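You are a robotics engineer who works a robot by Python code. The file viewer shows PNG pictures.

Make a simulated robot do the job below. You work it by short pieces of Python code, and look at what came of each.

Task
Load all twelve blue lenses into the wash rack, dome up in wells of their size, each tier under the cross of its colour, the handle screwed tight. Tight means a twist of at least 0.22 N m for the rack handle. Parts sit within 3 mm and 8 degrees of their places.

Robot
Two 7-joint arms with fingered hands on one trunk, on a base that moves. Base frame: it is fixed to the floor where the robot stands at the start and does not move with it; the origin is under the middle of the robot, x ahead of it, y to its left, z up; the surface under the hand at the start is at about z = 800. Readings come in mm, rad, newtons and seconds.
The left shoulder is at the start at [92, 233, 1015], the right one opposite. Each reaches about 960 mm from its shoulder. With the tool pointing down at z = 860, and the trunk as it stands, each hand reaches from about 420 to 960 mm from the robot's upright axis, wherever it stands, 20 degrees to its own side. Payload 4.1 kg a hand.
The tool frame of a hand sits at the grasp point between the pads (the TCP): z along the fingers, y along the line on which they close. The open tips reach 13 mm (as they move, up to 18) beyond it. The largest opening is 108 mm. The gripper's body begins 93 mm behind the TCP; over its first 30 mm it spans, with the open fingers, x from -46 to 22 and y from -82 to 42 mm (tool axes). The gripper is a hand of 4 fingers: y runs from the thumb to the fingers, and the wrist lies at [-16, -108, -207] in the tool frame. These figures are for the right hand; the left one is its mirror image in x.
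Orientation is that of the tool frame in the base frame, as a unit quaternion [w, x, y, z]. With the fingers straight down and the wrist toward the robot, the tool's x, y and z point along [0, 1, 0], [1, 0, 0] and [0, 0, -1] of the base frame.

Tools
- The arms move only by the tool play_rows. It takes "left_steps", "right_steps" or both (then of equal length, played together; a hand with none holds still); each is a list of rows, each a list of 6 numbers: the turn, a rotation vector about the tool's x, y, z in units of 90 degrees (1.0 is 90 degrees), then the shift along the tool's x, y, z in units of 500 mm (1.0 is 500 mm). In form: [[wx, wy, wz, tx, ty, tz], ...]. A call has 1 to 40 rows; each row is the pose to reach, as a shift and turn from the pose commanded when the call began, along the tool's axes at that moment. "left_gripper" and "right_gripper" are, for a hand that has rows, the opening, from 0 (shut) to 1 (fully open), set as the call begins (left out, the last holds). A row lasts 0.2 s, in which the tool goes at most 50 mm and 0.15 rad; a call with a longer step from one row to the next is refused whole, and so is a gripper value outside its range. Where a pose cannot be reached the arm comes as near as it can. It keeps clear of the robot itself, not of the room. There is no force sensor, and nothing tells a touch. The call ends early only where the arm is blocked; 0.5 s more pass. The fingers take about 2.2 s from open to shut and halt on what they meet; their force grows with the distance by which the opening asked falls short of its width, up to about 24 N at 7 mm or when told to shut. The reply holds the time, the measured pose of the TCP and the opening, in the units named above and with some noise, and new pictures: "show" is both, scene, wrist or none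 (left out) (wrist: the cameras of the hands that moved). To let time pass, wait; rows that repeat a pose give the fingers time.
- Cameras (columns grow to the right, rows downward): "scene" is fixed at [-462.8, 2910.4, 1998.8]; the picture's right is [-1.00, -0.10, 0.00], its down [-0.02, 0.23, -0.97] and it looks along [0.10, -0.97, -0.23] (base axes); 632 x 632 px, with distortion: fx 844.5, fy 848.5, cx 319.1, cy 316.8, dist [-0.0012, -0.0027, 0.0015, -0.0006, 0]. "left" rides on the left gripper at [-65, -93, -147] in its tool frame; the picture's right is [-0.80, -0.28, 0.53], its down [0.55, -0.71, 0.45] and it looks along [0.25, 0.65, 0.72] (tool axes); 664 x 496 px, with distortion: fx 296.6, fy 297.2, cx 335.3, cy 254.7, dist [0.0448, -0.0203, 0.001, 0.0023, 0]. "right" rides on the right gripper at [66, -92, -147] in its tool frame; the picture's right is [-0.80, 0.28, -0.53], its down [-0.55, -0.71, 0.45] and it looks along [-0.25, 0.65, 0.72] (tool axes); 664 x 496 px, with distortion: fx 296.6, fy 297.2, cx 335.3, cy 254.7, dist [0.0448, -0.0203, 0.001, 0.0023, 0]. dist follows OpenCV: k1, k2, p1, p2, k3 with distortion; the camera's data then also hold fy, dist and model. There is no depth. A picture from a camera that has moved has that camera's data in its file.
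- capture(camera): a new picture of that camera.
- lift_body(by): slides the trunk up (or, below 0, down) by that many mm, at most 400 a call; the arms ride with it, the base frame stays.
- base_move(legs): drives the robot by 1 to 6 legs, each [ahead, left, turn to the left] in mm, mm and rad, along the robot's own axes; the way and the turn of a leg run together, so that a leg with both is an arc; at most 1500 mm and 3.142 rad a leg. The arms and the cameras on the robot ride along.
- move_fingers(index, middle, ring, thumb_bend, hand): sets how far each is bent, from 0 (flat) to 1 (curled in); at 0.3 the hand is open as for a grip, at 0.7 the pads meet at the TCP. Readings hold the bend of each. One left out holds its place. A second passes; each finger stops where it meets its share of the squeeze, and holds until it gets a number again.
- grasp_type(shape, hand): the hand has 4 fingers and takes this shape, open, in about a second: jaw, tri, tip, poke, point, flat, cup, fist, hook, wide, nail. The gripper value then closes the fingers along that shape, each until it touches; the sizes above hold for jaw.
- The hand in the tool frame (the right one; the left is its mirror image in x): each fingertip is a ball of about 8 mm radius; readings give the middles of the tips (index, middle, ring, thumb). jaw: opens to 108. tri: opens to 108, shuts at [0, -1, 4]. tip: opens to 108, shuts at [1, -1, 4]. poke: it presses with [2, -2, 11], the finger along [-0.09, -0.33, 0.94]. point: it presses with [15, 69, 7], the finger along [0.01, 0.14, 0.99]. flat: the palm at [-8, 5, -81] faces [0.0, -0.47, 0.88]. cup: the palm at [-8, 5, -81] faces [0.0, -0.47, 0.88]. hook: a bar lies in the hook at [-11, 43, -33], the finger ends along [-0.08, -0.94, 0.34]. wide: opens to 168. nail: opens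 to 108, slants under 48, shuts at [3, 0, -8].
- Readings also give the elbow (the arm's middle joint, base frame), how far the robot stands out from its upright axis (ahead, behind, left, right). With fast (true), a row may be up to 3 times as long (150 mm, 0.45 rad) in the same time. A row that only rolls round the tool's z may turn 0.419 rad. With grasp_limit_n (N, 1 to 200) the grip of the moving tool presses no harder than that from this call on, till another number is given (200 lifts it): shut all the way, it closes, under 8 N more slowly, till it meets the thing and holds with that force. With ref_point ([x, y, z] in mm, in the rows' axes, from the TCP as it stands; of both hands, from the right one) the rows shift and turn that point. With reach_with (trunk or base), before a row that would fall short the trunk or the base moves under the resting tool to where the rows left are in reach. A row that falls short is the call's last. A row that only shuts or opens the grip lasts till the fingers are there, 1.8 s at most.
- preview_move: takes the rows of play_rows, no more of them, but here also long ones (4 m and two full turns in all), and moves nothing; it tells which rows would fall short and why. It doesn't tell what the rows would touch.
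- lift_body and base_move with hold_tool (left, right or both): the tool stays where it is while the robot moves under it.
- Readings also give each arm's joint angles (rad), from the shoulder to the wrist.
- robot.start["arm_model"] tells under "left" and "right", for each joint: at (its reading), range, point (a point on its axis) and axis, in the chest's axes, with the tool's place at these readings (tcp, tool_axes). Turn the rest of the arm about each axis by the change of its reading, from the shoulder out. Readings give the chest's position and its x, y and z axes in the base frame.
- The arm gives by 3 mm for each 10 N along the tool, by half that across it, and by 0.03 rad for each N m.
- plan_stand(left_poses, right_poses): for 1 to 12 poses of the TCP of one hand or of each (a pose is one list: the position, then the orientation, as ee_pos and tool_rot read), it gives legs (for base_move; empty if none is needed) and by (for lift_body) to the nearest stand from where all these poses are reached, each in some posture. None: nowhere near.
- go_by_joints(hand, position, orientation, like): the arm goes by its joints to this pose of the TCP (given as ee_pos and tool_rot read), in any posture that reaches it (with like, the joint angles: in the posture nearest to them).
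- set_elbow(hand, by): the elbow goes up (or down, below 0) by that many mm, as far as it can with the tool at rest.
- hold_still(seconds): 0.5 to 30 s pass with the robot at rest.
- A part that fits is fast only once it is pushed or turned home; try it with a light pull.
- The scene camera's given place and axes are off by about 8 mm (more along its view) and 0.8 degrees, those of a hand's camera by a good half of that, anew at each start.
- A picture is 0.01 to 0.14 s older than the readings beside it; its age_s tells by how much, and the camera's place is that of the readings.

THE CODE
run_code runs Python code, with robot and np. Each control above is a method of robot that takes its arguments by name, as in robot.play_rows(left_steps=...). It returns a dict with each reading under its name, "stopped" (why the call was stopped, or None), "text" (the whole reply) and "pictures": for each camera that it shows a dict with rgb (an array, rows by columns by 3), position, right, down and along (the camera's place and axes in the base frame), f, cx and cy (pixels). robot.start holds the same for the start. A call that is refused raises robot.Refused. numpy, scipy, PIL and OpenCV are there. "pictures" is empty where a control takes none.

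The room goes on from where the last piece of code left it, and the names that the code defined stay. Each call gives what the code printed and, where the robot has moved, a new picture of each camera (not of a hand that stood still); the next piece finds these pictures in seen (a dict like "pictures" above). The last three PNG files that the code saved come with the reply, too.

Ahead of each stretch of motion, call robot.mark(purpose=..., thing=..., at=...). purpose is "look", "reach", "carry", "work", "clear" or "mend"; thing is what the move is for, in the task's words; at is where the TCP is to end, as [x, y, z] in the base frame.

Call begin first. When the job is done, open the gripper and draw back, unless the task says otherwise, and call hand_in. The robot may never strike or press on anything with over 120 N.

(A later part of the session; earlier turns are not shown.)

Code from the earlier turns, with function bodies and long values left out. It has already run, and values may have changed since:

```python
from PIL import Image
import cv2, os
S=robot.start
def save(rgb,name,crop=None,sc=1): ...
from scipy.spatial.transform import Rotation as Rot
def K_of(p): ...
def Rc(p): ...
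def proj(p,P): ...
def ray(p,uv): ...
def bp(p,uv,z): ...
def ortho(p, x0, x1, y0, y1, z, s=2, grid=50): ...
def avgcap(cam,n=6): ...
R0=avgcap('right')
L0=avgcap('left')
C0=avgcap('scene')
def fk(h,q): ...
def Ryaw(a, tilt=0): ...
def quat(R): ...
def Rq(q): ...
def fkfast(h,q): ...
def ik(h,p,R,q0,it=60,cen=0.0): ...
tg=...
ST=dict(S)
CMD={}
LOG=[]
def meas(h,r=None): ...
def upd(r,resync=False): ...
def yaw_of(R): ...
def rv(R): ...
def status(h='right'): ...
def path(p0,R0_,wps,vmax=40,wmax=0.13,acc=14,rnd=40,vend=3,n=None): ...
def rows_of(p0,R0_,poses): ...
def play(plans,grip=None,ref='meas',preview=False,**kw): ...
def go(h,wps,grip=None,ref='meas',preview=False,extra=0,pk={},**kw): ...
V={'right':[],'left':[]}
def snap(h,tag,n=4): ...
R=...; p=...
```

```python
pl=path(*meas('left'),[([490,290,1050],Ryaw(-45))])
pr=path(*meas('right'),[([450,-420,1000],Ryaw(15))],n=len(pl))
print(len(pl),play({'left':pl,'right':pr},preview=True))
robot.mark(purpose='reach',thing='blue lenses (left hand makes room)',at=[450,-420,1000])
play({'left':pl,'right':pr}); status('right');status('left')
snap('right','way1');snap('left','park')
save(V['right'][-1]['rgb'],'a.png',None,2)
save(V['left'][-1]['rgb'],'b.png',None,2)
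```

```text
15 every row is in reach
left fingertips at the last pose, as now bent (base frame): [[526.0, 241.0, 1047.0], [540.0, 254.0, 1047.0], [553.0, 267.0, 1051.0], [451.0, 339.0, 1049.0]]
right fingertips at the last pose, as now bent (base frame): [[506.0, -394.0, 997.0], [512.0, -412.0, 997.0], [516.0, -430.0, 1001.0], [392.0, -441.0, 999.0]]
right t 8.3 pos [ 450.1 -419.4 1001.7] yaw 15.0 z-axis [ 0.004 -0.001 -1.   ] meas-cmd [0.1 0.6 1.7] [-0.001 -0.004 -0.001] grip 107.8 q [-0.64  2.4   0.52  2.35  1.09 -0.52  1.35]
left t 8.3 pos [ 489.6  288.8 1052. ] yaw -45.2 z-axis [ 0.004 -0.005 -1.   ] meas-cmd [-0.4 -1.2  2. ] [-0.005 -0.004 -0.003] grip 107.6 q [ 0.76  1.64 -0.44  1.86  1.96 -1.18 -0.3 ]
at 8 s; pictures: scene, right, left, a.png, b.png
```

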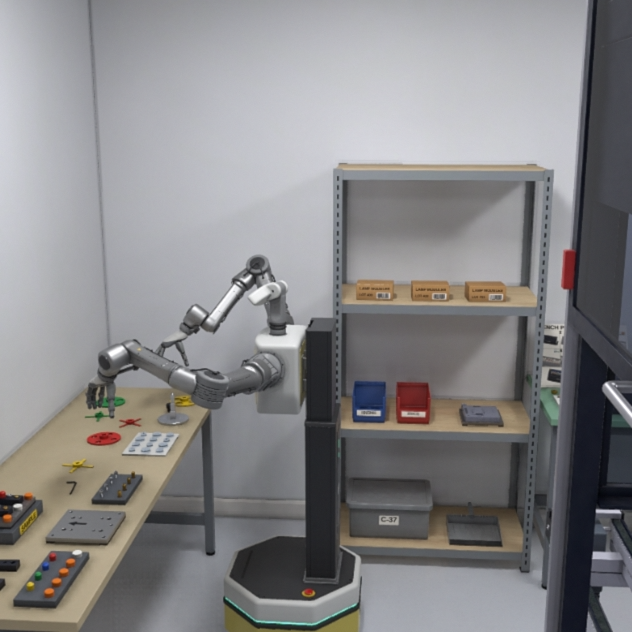

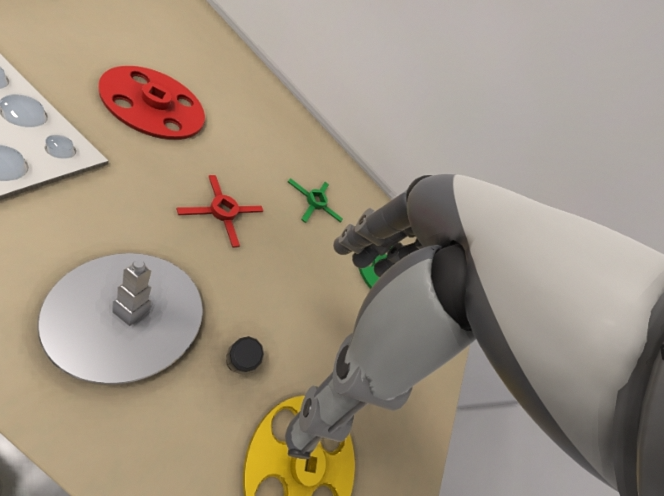

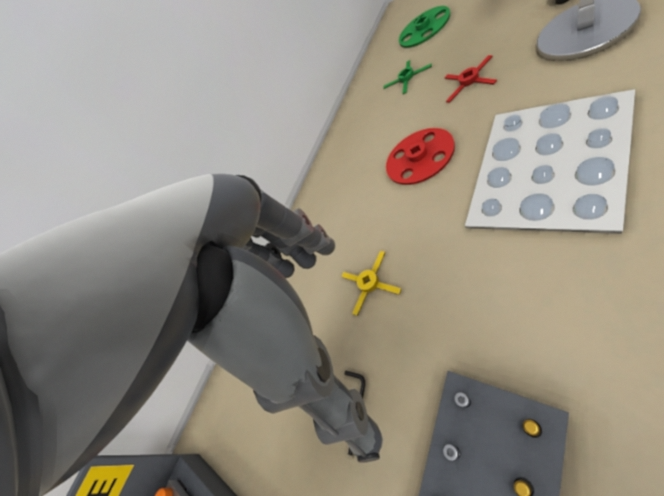

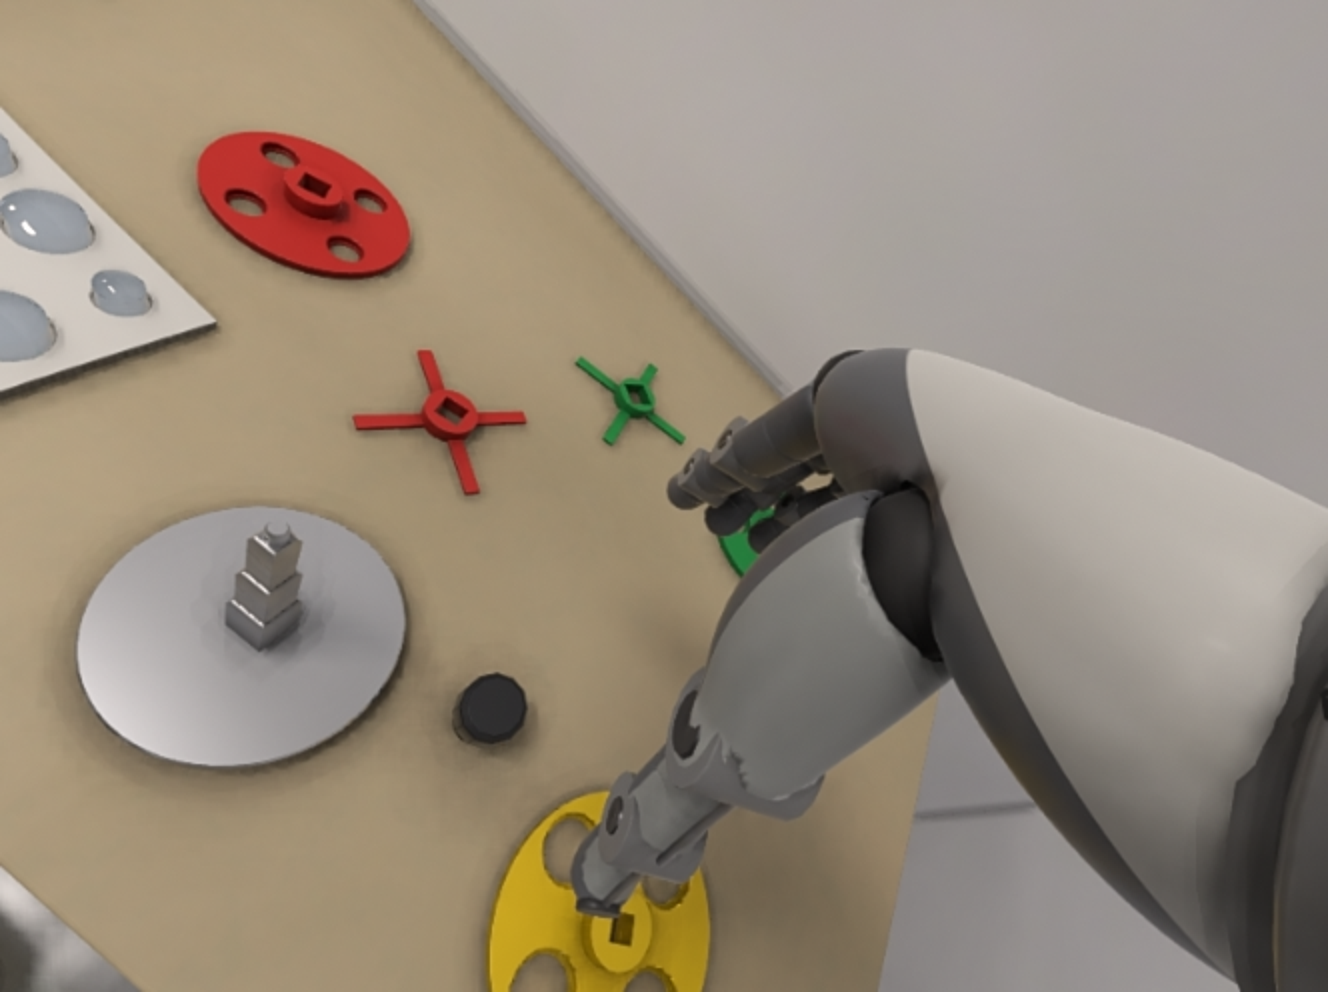

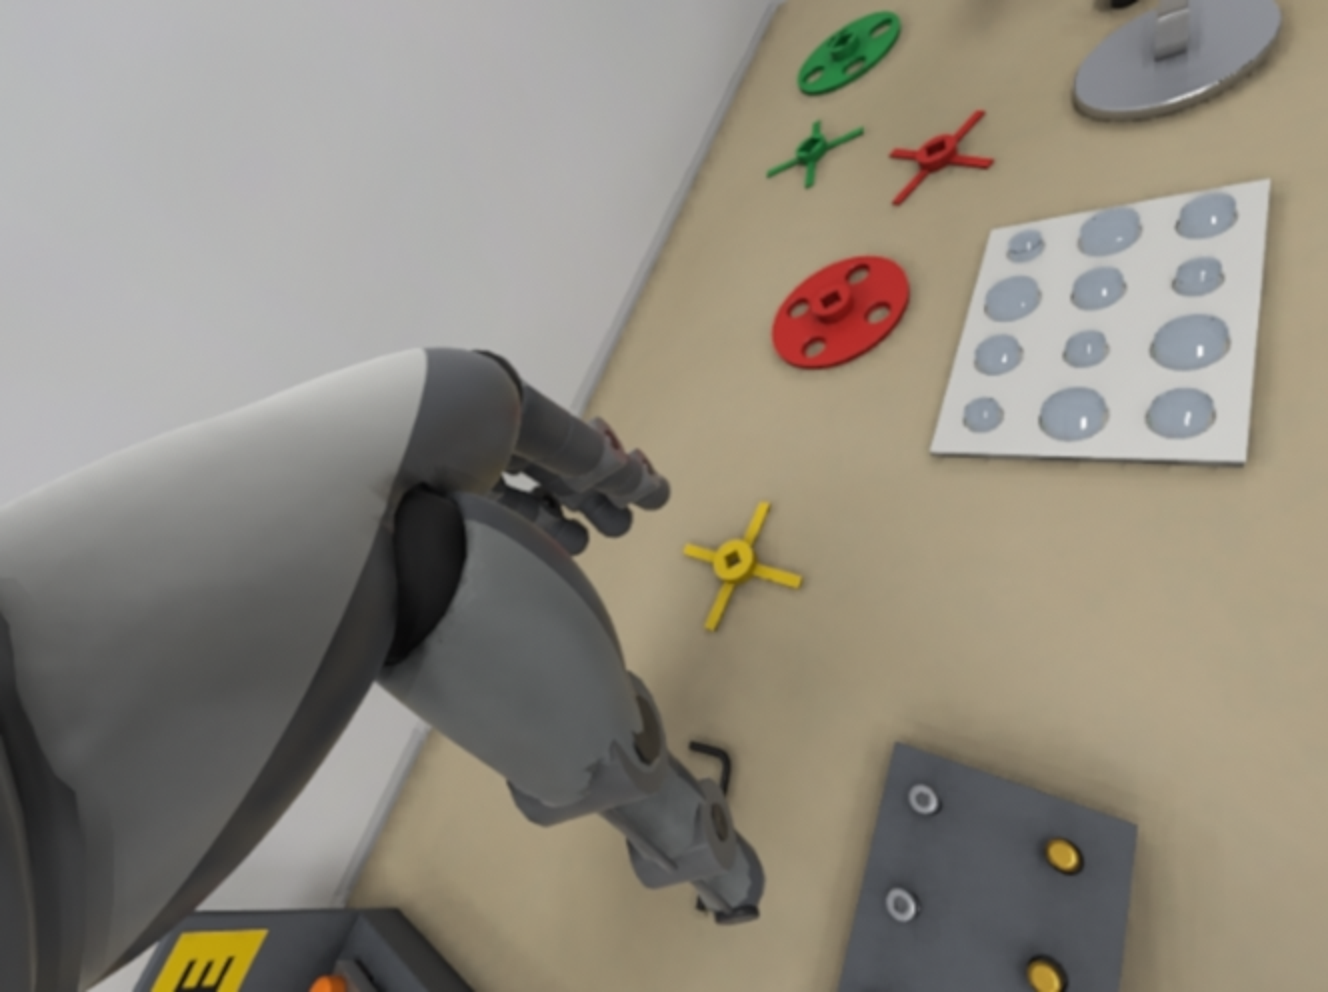

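```python
p=V['right'][-1]
save(p['rgb'],'a.png',(0,50,130,200),7)
save(p['rgb'],'b.png',(90,240,290,390),7)
save(V['left'][-1]['rgb'],'c.png',(455,80,645,240),7)
print(ST['right_elbow'],ST['chest position'])
```

```text
[110.0, -658.7, 1367.1] [-85.0, -154.2, 1124.1]
at 8 s; pictures: a.png, b.png, c.png
```

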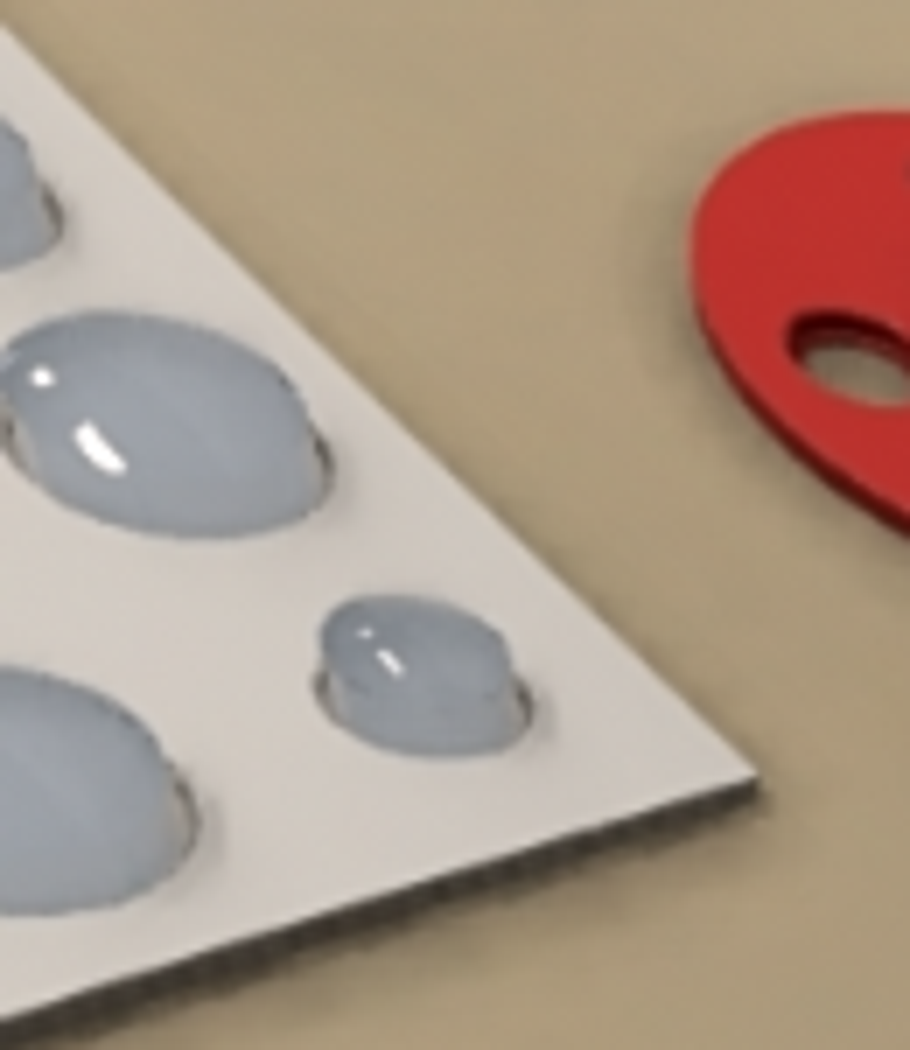

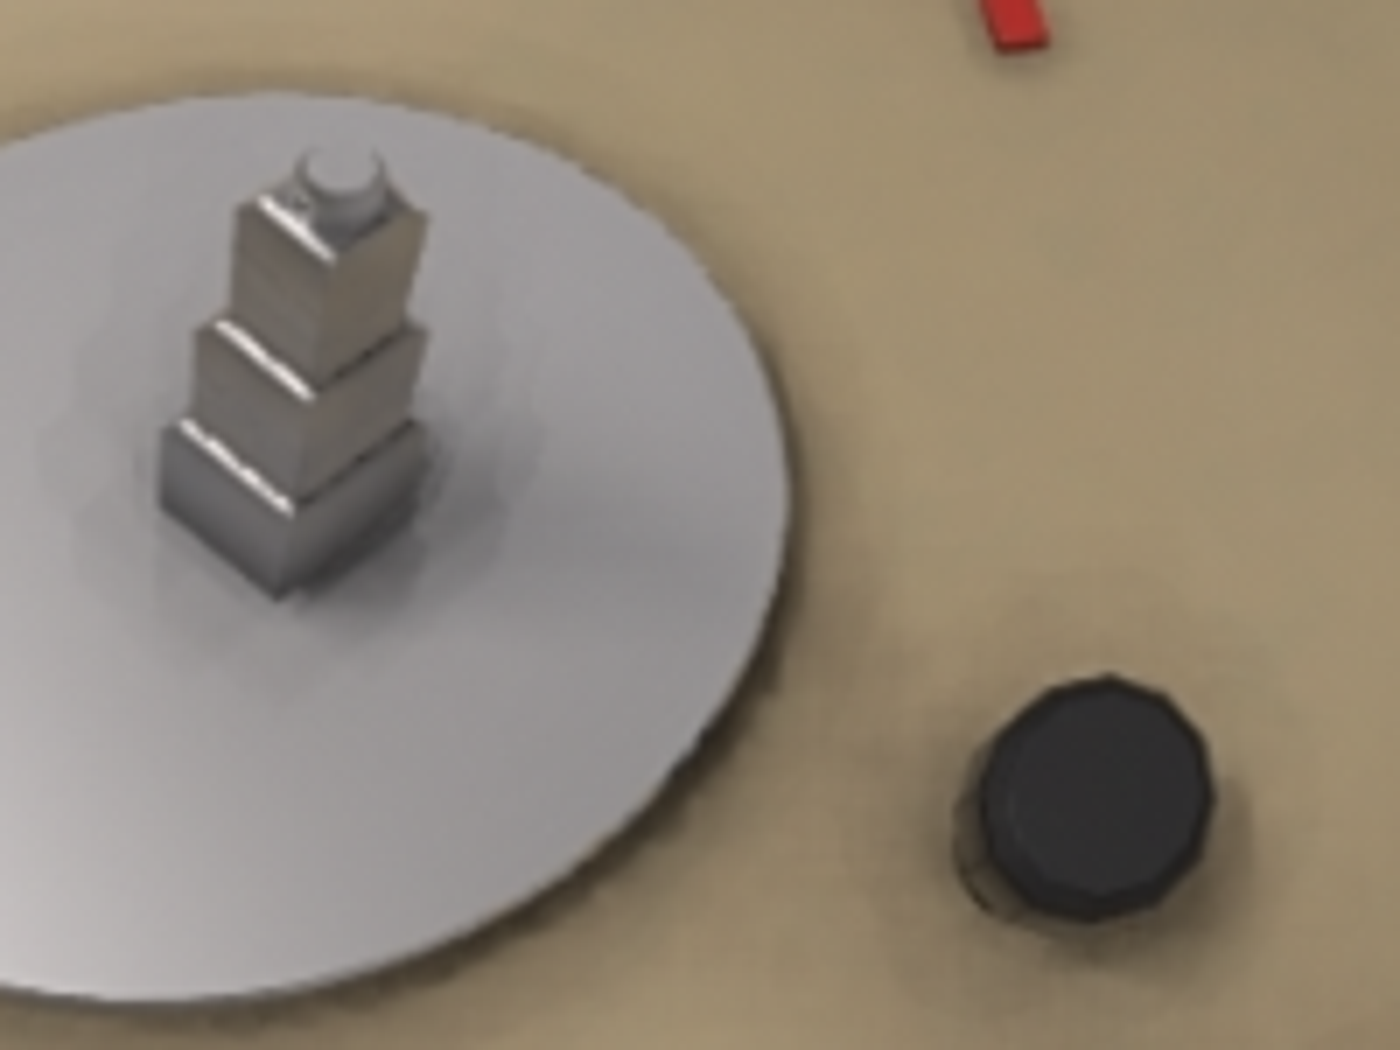

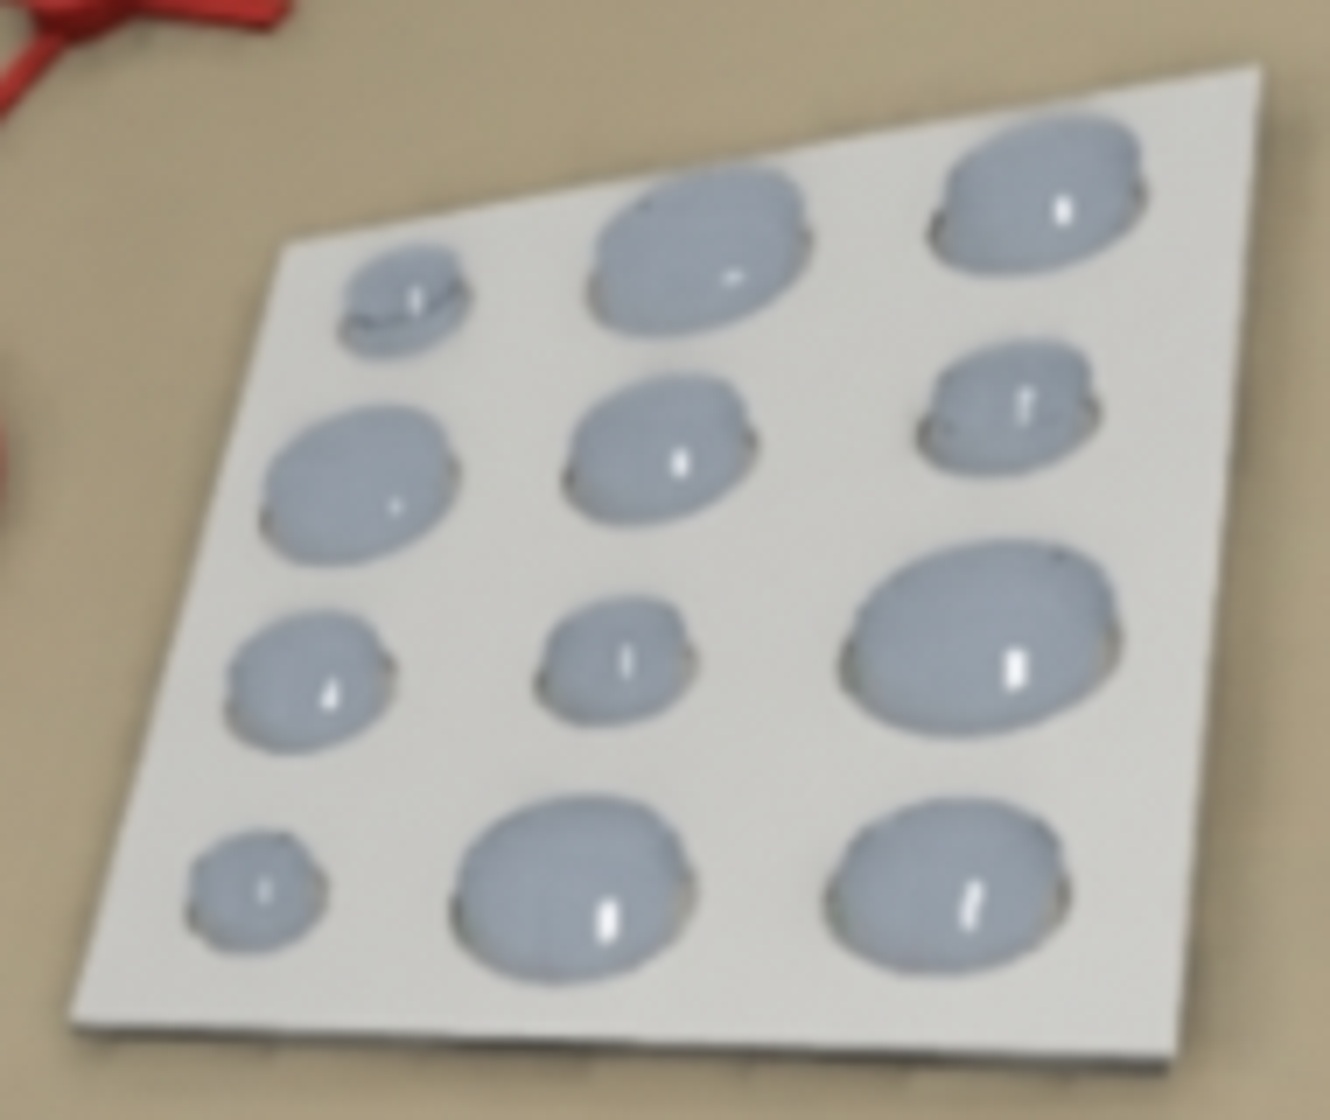

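```python
np.set_printoptions(suppress=True,linewidth=160)
for h in V:
    for p in V[h]:
        t,R=p['tool']; print(h,p['tag'],t,p['position'],np.round(R.T@(p['position']-t),1),np.round((Rc(p)@R).ravel(),4), p['along'])
for i in range(3):
    q=robot.capture(camera='right')['pictures']['right']; print(q['position'],q['along'],q['age_s'])
print(seen['right']['position'],seen['right']['along'])
```

```text
right start [ 490.2 -413.3 1120.3] [ 398.2 -347.3 1268.6] [  66.2  -92.2 -148.1] [-0.7974  0.2827 -0.533  -0.5496 -0.7048  0.4484 -0.2489  0.6506  0.7175] [ 0.6496 -0.2479 -0.7188]
right lift [ 490.3 -413.4 1249. ] [ 399.1 -348.7 1396.4] [  64.9  -91.4 -147.2] [-0.7991  0.2828 -0.5306 -0.5478 -0.7061  0.4487 -0.2478  0.6493  0.7191] [ 0.6483 -0.2468 -0.7204]
right base [ 398.9 -572.1 1249.9] [ 307.4 -505.3 1397.8] [  66.2  -92.7 -147.4] [-0.7985  0.2807 -0.5325 -0.5478 -0.7056  0.4494 -0.2495  0.6506  0.7173] [ 0.6454 -0.254  -0.7204]
right way1 [ 450.1 -419.4 1001.7] [ 343.4 -379.3 1148.3] [  66.   -92.1 -147.1] [-0.7979  0.2855 -0.5311 -0.5505 -0.7044  0.4481 -0.2462  0.6498  0.7191] [ 0.6945 -0.0708 -0.716 ]
left start [ 623.2   18.8 1062.8] [ 530.3  -49.1 1209.7] [ -67.9  -93.3 -146.6] [-0.7976 -0.281   0.5338  0.5486 -0.7059  0.448   0.251   0.6501  0.7172] [ 0.6481  0.251  -0.719 ]
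left lift [ 623.3   18.3 1193.2] [ 530.9  -48.8 1339.5] [ -67.1  -92.8 -146. ] [-0.797  -0.2829  0.5336  0.5494 -0.7065  0.446   0.2508  0.6486  0.7186] [ 0.6466  0.2508 -0.7204]
left base [ 534.4 -141.1 1191.7] [ 441.6 -206.2 1339.3] [ -65.5  -92.7 -147.5] [-0.7982 -0.282   0.5322  0.5488 -0.7047  0.4496  0.2483  0.6509  0.7174] [ 0.651   0.2448 -0.7185]
left park [ 489.6  288.8 1052. ] [ 376.7  307.2 1198.4] [ -67.2  -91.7 -147. ] [-0.7996 -0.2812  0.5307  0.5464 -0.7074  0.4483  0.2494  0.6484  0.7193] [ 0.6369 -0.2876 -0.7153]
[ 343.4 -379.3 1148.3] [ 0.6945 -0.0708 -0.716 ] 0.032
[ 343.4 -379.3 1148.3] [ 0.6945 -0.0708 -0.716 ] 0.032
[ 343.4 -379.3 1148.3] [ 0.6945 -0.0708 -0.716 ] 0.032
[ 343.4 -379.3 1148.3] [ 0.6945 -0.0708 -0.716 ]
at 8 s; pictures: none, as the robot has not moved
```

```python
def tri(obs):
    A=np.zeros((3,3));b=np.zeros(3)
    for p,uv in obs:
        d=ray(p,uv)[0]; M=np.eye(3)-np.outer(d,d); A+=M; b+=M@p['position']
    X=np.linalg.solve(A,b); return X,[np.round(proj(p,X)-uv,1) for p,uv in obs]
print('stud top',tri([(R0,[352/4.5-.5,330+277/4.5-.5]),(V['right'][-1],[90+340/7-.5,240+170/7-.5])]))
print('knob top',tri([(R0,[903/4.5-.5,330+342/4.5-.5]),(V['right'][-1],[90+1102/7-.5,240+790/7-.5])]))
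robot.mark(purpose='reach',thing='first medium blue lens',at=[425,-215,960])
upd(robot.grasp_type(shape='nail',hand='right')); print(ST['right_fingertips'],ST['right_grip_width'],ST['right_bend'])
print(go('right',[([425,-215,960],Ryaw(45))],preview=True))
go('right',[([425,-215,960],Ryaw(45))],grip=0.36); status(); print(ST['right_fingertips'],ST['right_grip_width'],ST['right_bend'],ST['right_elbow'])
snap('right','way2'); snap('left','park2')
save(V['right'][-1]['rgb'],'a.png',None,2)
save(V['left'][-1]['rgb'],'b.png',(400,0,664,250),4)
```

```text
stud top (array([ 422.12430023, -299.38980215,  913.45923588]), [array([ 0.7, -0.1]), array([-0.7, -0.1])])
knob top (array([ 461.67718059, -408.94394866,  827.93108389]), [array([0.7, 0.1]), array([-0.7, -0.4])])
[[1.3, 56.4, 5.1], [-10.4, -4.1, -50.0], [-27.0, -8.5, -54.7], [-6.7, -61.7, 1.9]] 103.9 [0.32, 0.92, 0.92, 0.31]
right hand would fall short: row 6, 7, 8, 9 (row 6: joint 1, 2 at its end (1 is at the shoulder); short by 10.0 mm and 0.017 rad; another posture of the arm reaches the last pose; with reach_with the robot looks for a place from which the rows are in reach)
right fingertips at the last pose, as now bent (base frame): [[463.0, -173.0, 954.0], [428.0, -224.0, 1009.0], [437.0, -239.0, 1014.0], [386.0, -262.0, 957.0]]
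right t 10.9 pos [ 427.3 -265.4  972.5] yaw 38.0 z-axis [ 0.004 -0.002 -1.   ] meas-cmd [  2.9 -49.7  14.1] [-0.003 -0.008 -0.122] grip 41.2 q [-1.15  2.56  1.14  2.35  1.04 -0.63  1.2 ]
[[0.7, 27.3, -7.9], [-9.7, -3.7, -51.0], [-26.9, -6.8, -60.0], [-1.8, -29.5, -8.8]] 41.2 [0.62, 0.93, 0.95, 0.31] [204.0, -628.7, 1310.3]
at 11 s; pictures: scene, right, a.png, b.png
```

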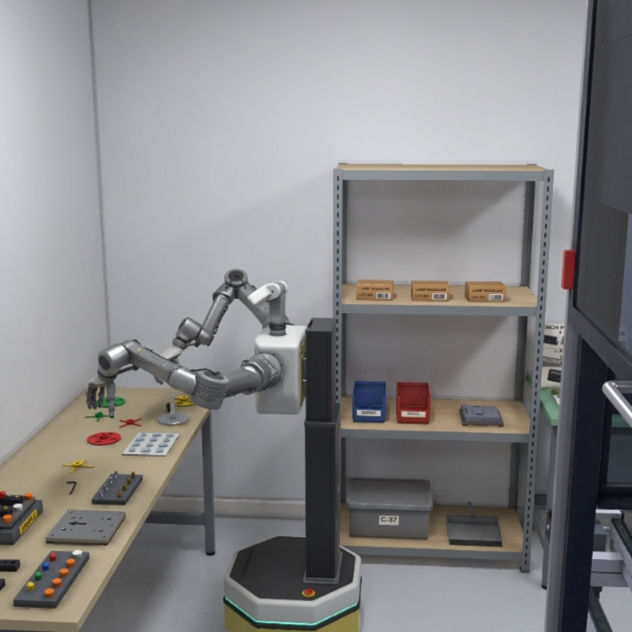

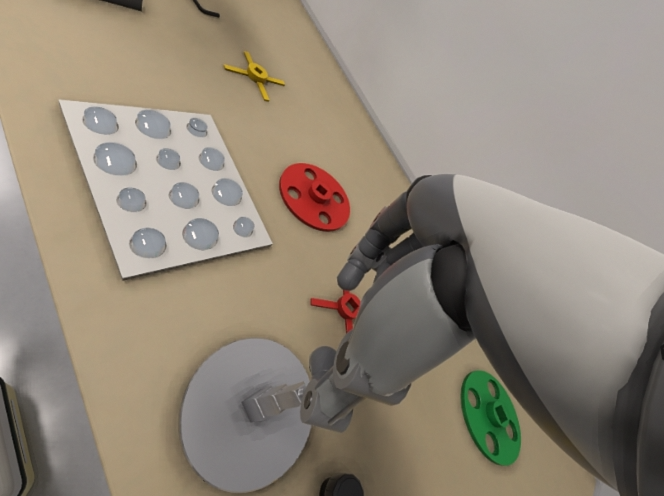

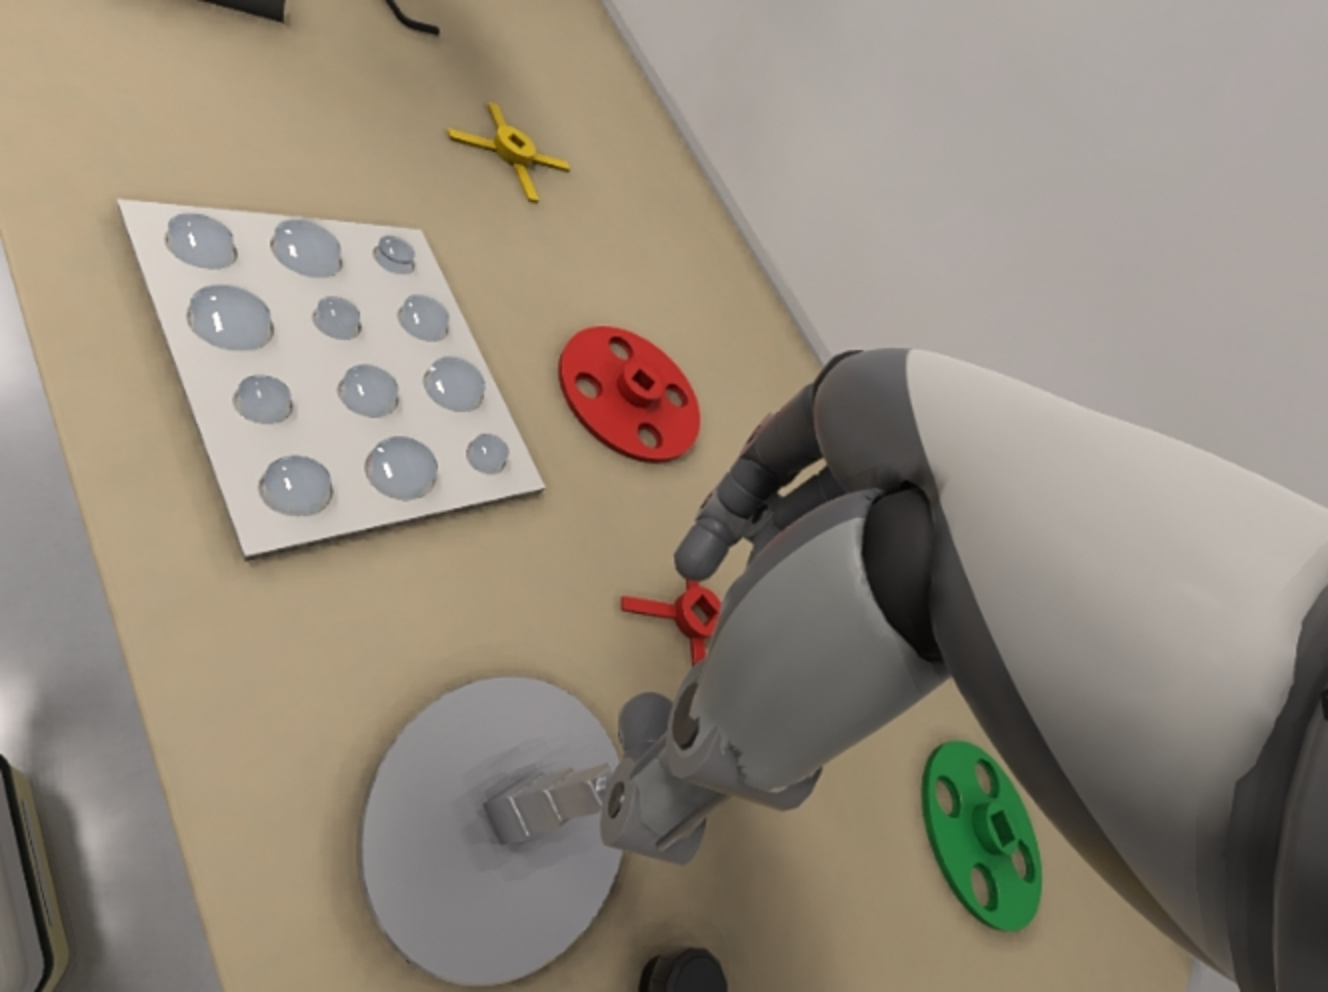

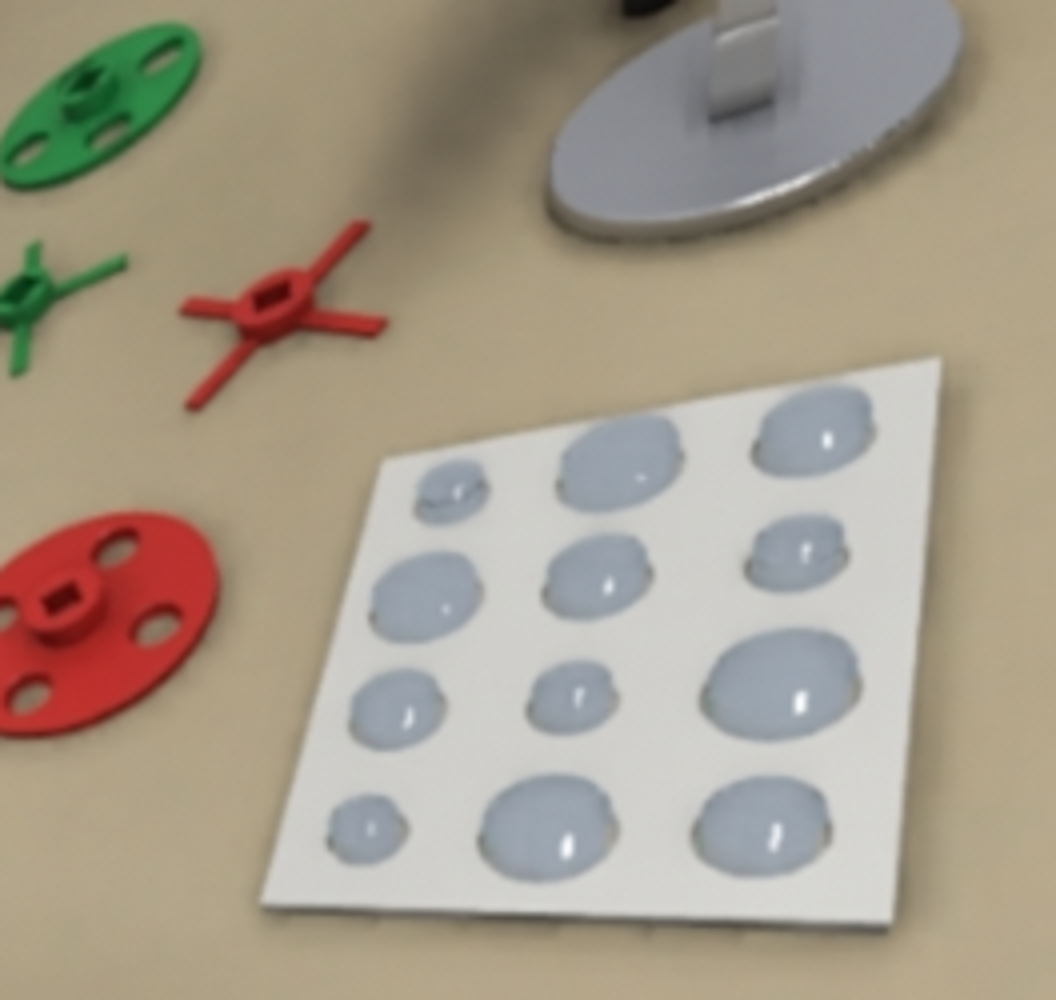

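```python
from scipy.ndimage import map_coordinates, gaussian_filter1d
def nominal(h):
    ts=[];Rs=[]
    for p in V[h]:
        t,R=p['tool']; ts.append(R.T@(p['position']-t)); Rs.append(Rot.from_matrix((Rc(p)@R).T))
    return np.mean(ts,0), Rot.concatenate(Rs).mean().as_matrix()   # columns: camera axes in tool frame
NOM={'right':(np.array([66.,-92,-147]),nominal('right')[1]),'left':(np.array([-66.,-92.5,-147]),nominal('left')[1])}
def tool0(p):
    if 'tool0' in p: return p['tool0']
    tn,Rn=NOM[p['hand']]; t,R=p['tool']
    R2=Rot.from_matrix(Rc(p).T).as_matrix()@Rn.T; t2=p['position']-R2@tn
    Rm=Rot.from_matrix([R,R2]).mean().as_matrix()
    p['tool0']=(.6*t+.4*t2,Rm); return p['tool0']
def rodr(w): return cv2.Rodrigues(np.asarray(w,float))[0]
def vtool(p,M):
    t,R=tool0(p); d=M.get('v_%s_%s'%(p['hand'],p['tag']))
    if d is None: return t,R
    return t+d[:3], rodr(d[3:]*1e-3)@R
def cam(p,M=None):
    M=M or MM; t,R=vtool(p,M); tn,Rn=NOM[p['hand']]; m=M['mount_'+p['hand']]
    Rw=R@rodr(m[3:]*1e-3)@Rn; q=dict(p); q['position']=t+R@(tn+m[:3]); q['right'],q['down'],q['along']=Rw.T; return q
def circ(c,r,z,n,sg=1):
    a=np.arange(n)*2*np.pi/n; N=np.c_[np.cos(a),np.sin(a),np.zeros(n)]
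    return np.array([c[0],c[1],z])+r*N, sg*N
def rect(c,th,hx,hy,z,n,sg=1,f=.7,sides=(0,1,2,3)):
    P=[];N=[]
    for k in sides:
        a=th+k*np.pi/2; u=np.array([np.cos(a),np.sin(a),0]); v=np.array([-u[1],u[0],0]); h1,h2=(hx,hy) if k%2==0 else (hy,hx)
        t=np.linspace(-f,f,n)[:,None]; P.append(np.array([c[0],c[1],z])+u*h1+v*h2*t); N.append(np.tile(sg*u,(n,1)))
    return np.vstack(P),np.vstack(N)
CI={'g':1,'r':0,'y':2}
def feats(o,M):
    """list of (name, P, N outward, side height)"""
    F=[]; z0=M['z0'][0]
    if o.startswith('tier'):
        c=o[5]; x,y,th=M[o][:3]; th=np.radians(th); zt,zh,Rt,Rh,Rw=M['T']; rw,sq=M['W'+c]; zb=z0+(M[o][3] if len(M[o])>3 else 0)
        P,N=circ((x,y),Rt,zb+zt,48); F.append(('rim',P,N,zt))
        P,N=circ((x,y),Rt,zb,48); F.append(('rimb',P,N,-zt))
        for k in range(4):
            a=th+np.pi/4+k*np.pi/2; P,N=circ((x+Rw*np.cos(a),y+Rw*np.sin(a)),rw,zb+zt,16,-1); F.append(('well%d'%k,P,N,zt+1))
        P,N=rect((x,y),th,sq,sq,zb+zh,4,-1,.55); F.append(('sq',P,N,zh))
        P,N=circ((x,y),Rh,zb+zh,20); F.append(('hub',P,N,zh-zt))
    elif o.startswith('cros'):
        c=o[5]; x,y,th=M[o][:3]; th=np.radians(th); za,zh,La,wa,Rh=M['X']; sq=M['W'+c][1]; zb=z0+(M[o][3] if len(M[o])>3 else 0)
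        for k in range(4):
            a=th+np.pi/4+k*np.pi/2; m=(La+22)/2
            P,N=rect((x+m*np.cos(a),y+m*np.sin(a)),a,La-m,wa,zb+za,6,1,.8,(1,3)); F.append(('arm%d'%k,P,N,za))
            P,N=rect((x+m*np.cos(a),y+m*np.sin(a)),a,La-m,wa,zb+za,2,1,.25,(0,)); F.append(('end%d'%k,P,N,za))
        P,N=rect((x,y),th,sq,sq,zb+zh,4,-1,.55); F.append(('sq',P,N,zh))
        P,N=circ((x,y),Rh,zb+zh,24); F.append(('hub',P,N,zh))
    elif o=='tray':
        x,y,th,hx,hy,zt=M[o]; P,N=rect((x,y),np.radians(th),hx,hy,z0+zt,14,1,.92); F.append(('rim',P,N,zt))
    elif o=='base':
        x,y,R,zt=M[o]; P,N=circ((x,y),R,z0+zt,48); F.append(('rims',P,N,zt))
    return F
def chan(p,o):
    im=p['rgb'].astype(np.float32); r,g,b=im[...,0],im[...,1],im[...,2]
    if o in('tray','base'): return b if o=='tray' else b-.75*r
    c=o[5]
    return {'g':g-r,'r':r-g,'y':(r+g)/2-b}[c]
def handmask(p):
    if 'hm' in p: return p['hm']
    im=cv2.GaussianBlur(p['rgb'].astype(np.float32),(0,0),.7); mx=im.max(2); mn=im.min(2); grey=((mx-mn)<.13*mx+4)|(mx<45)
    poly=np.zeros(grey.shape,np.uint8); pts=np.array([[664,150],[420,160],[325,225],[325,290],[300,340],[275,440],[300,470],[370,450],[430,410],[520,496],[664,496]])
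    if p['hand']=='left': pts[:,0]=668-pts[:,0]
    cv2.fillPoly(poly,[pts.astype(np.int32)],1)
    m=cv2.morphologyEx((grey&(poly>0)).astype(np.uint8),cv2.MORPH_OPEN,np.ones((3,3)))
    m=cv2.morphologyEx(m,cv2.MORPH_CLOSE,np.ones((5,5)))
    p['hm']=cv2.dilate(m,np.ones((7,7)))>0; return p['hm']
def measure(p,o,M,w=3,skip=()):
    q=cam(p,M); ch=chan(p,o); hm=handmask(p); out=[]; off=0
    for name,P,N,sh in feats(o,M):
        idx=off+np.arange(len(P)); off+=len(P)
        if name in skip: continue
        uv=proj(q,P); T=np.cross([0,0,1.],N); tg_=proj(q,P+.1*T)-uv; n=np.c_[tg_[:,1],-tg_[:,0]]; n/=np.linalg.norm(n,axis=1,keepdims=True)+1e-12
        n*=np.sign(np.sum(n*(proj(q,P+.1*N)-uv),1))[:,None]
        side=np.sum(n*(proj(q,P-[0,0,abs(sh)])-uv),1)   # apparent width of the side face
        ok=(uv[:,0]>6)&(uv[:,0]<657)&(uv[:,1]>6)&(uv[:,1]<489)
        if name=='rimb': ok&=side>2.5
        elif name=='rims': ok&=side<0.2
        elif name=='hub' and o.startswith('tier'): ok&=side>2.5
        elif o=='tray' or name=='sq' or name.startswith('well'): ok&=(side<.4)|(side>1.8)
        else: ok&=(side<.4)|(side>3)
        t=np.arange(-w-2,w+2.01,.25)
        for i in np.where(ok)[0]:
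            if hm[int(uv[i,1]+.5),int(uv[i,0]+.5)]: continue
            tt=np.array([-n[i,1],n[i,0]]); s=0
            for dd in (-.7,0,.7):
                xy=uv[i]+t[:,None]*n[i]+dd*tt; s=s+map_coordinates(ch,[xy[:,1],xy[:,0]],order=1,mode='nearest')/3
            g=-gaussian_filter1d(s,2.4,order=1,mode='nearest')*4
            gw=g*np.exp(-.5*(t/(w*.9))**2); k=np.argmax(gw)
            while 0<k<len(t)-1 and (g[k+1]>g[k] or g[k-1]>g[k]): k+=1 if g[k+1]>g[k] else -1
            if k<=2 or k>=len(t)-3 or abs(t[k])>w or g[k]<5: continue
            d=.5*(g[k-1]-g[k+1])/(g[k-1]-2*g[k]+g[k+1]-1e-9); out.append((idx[i],*(uv[i]+(t[k]+.25*d)*n[i]),*n[i]))
    return np.array(out).reshape(-1,5)
def allP(o,M): return np.vstack([f[1] for f in feats(o,M)])
MM={'z0':[800.],'mount_right':np.zeros(6),'mount_left':np.zeros(6),'T':[5,19,64,18,42.5],'Wg':[14.5,10.3],'Wr':[11.5,8.3],'Wy':[17.5,6.3],'X':[3,10,58,4.5,18],
 'tier_g':[748,-494,-17],'tier_r':[635,-74,-57],'tier_y':[432,-535,26],'cros_g':[741,-322,-32],'cros_r':[590,-255,17],'cros_y':[636,187,40],'tray':[433,-32,0,82,108,5],'base':[423,-299,64,8],'bias':[0.,0.]}
MM={k:np.array(v,float) for k,v in MM.items()}
PRI={'z0':([800],[3]),'mount_right':(np.zeros(6),[3,3,3,6,6,6]),'mount_left':(np.zeros(6),[3,3,3,6,6,6]),'bias':([0,0],[.3,.3])}
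def overlay(p,objs,M=None,crop=None,sc=2,obs=None):
    M=M or MM; q=cam(p,M); crop=crop or (0,0,664,496)
    im=np.array(Image.fromarray(p['rgb']).crop(crop).resize((int((crop[2]-crop[0])*sc),int((crop[3]-crop[1])*sc)),Image.BICUBIC))
    for o in objs:
        P=allP(o,M) if isinstance(o,str) else o
        for u in (proj(q,P)+.5-crop[:2])*sc-.5:
            if abs(u).max()<5000: cv2.circle(im,(int(round(u[0])),int(round(u[1]))),1,(0,255,255),-1)
    return im
OBJ=['tier_g','tier_r','tier_y','cros_g','cros_r','cros_y','tray','base']
save(overlay(V['right'][4],OBJ),'a.png'); save(overlay(V['right'][2],OBJ),'b.png'); save(overlay(V['left'][3],OBJ),'c.png')
```

```text
at 11 s; pictures: a.png, b.png, c.png
```

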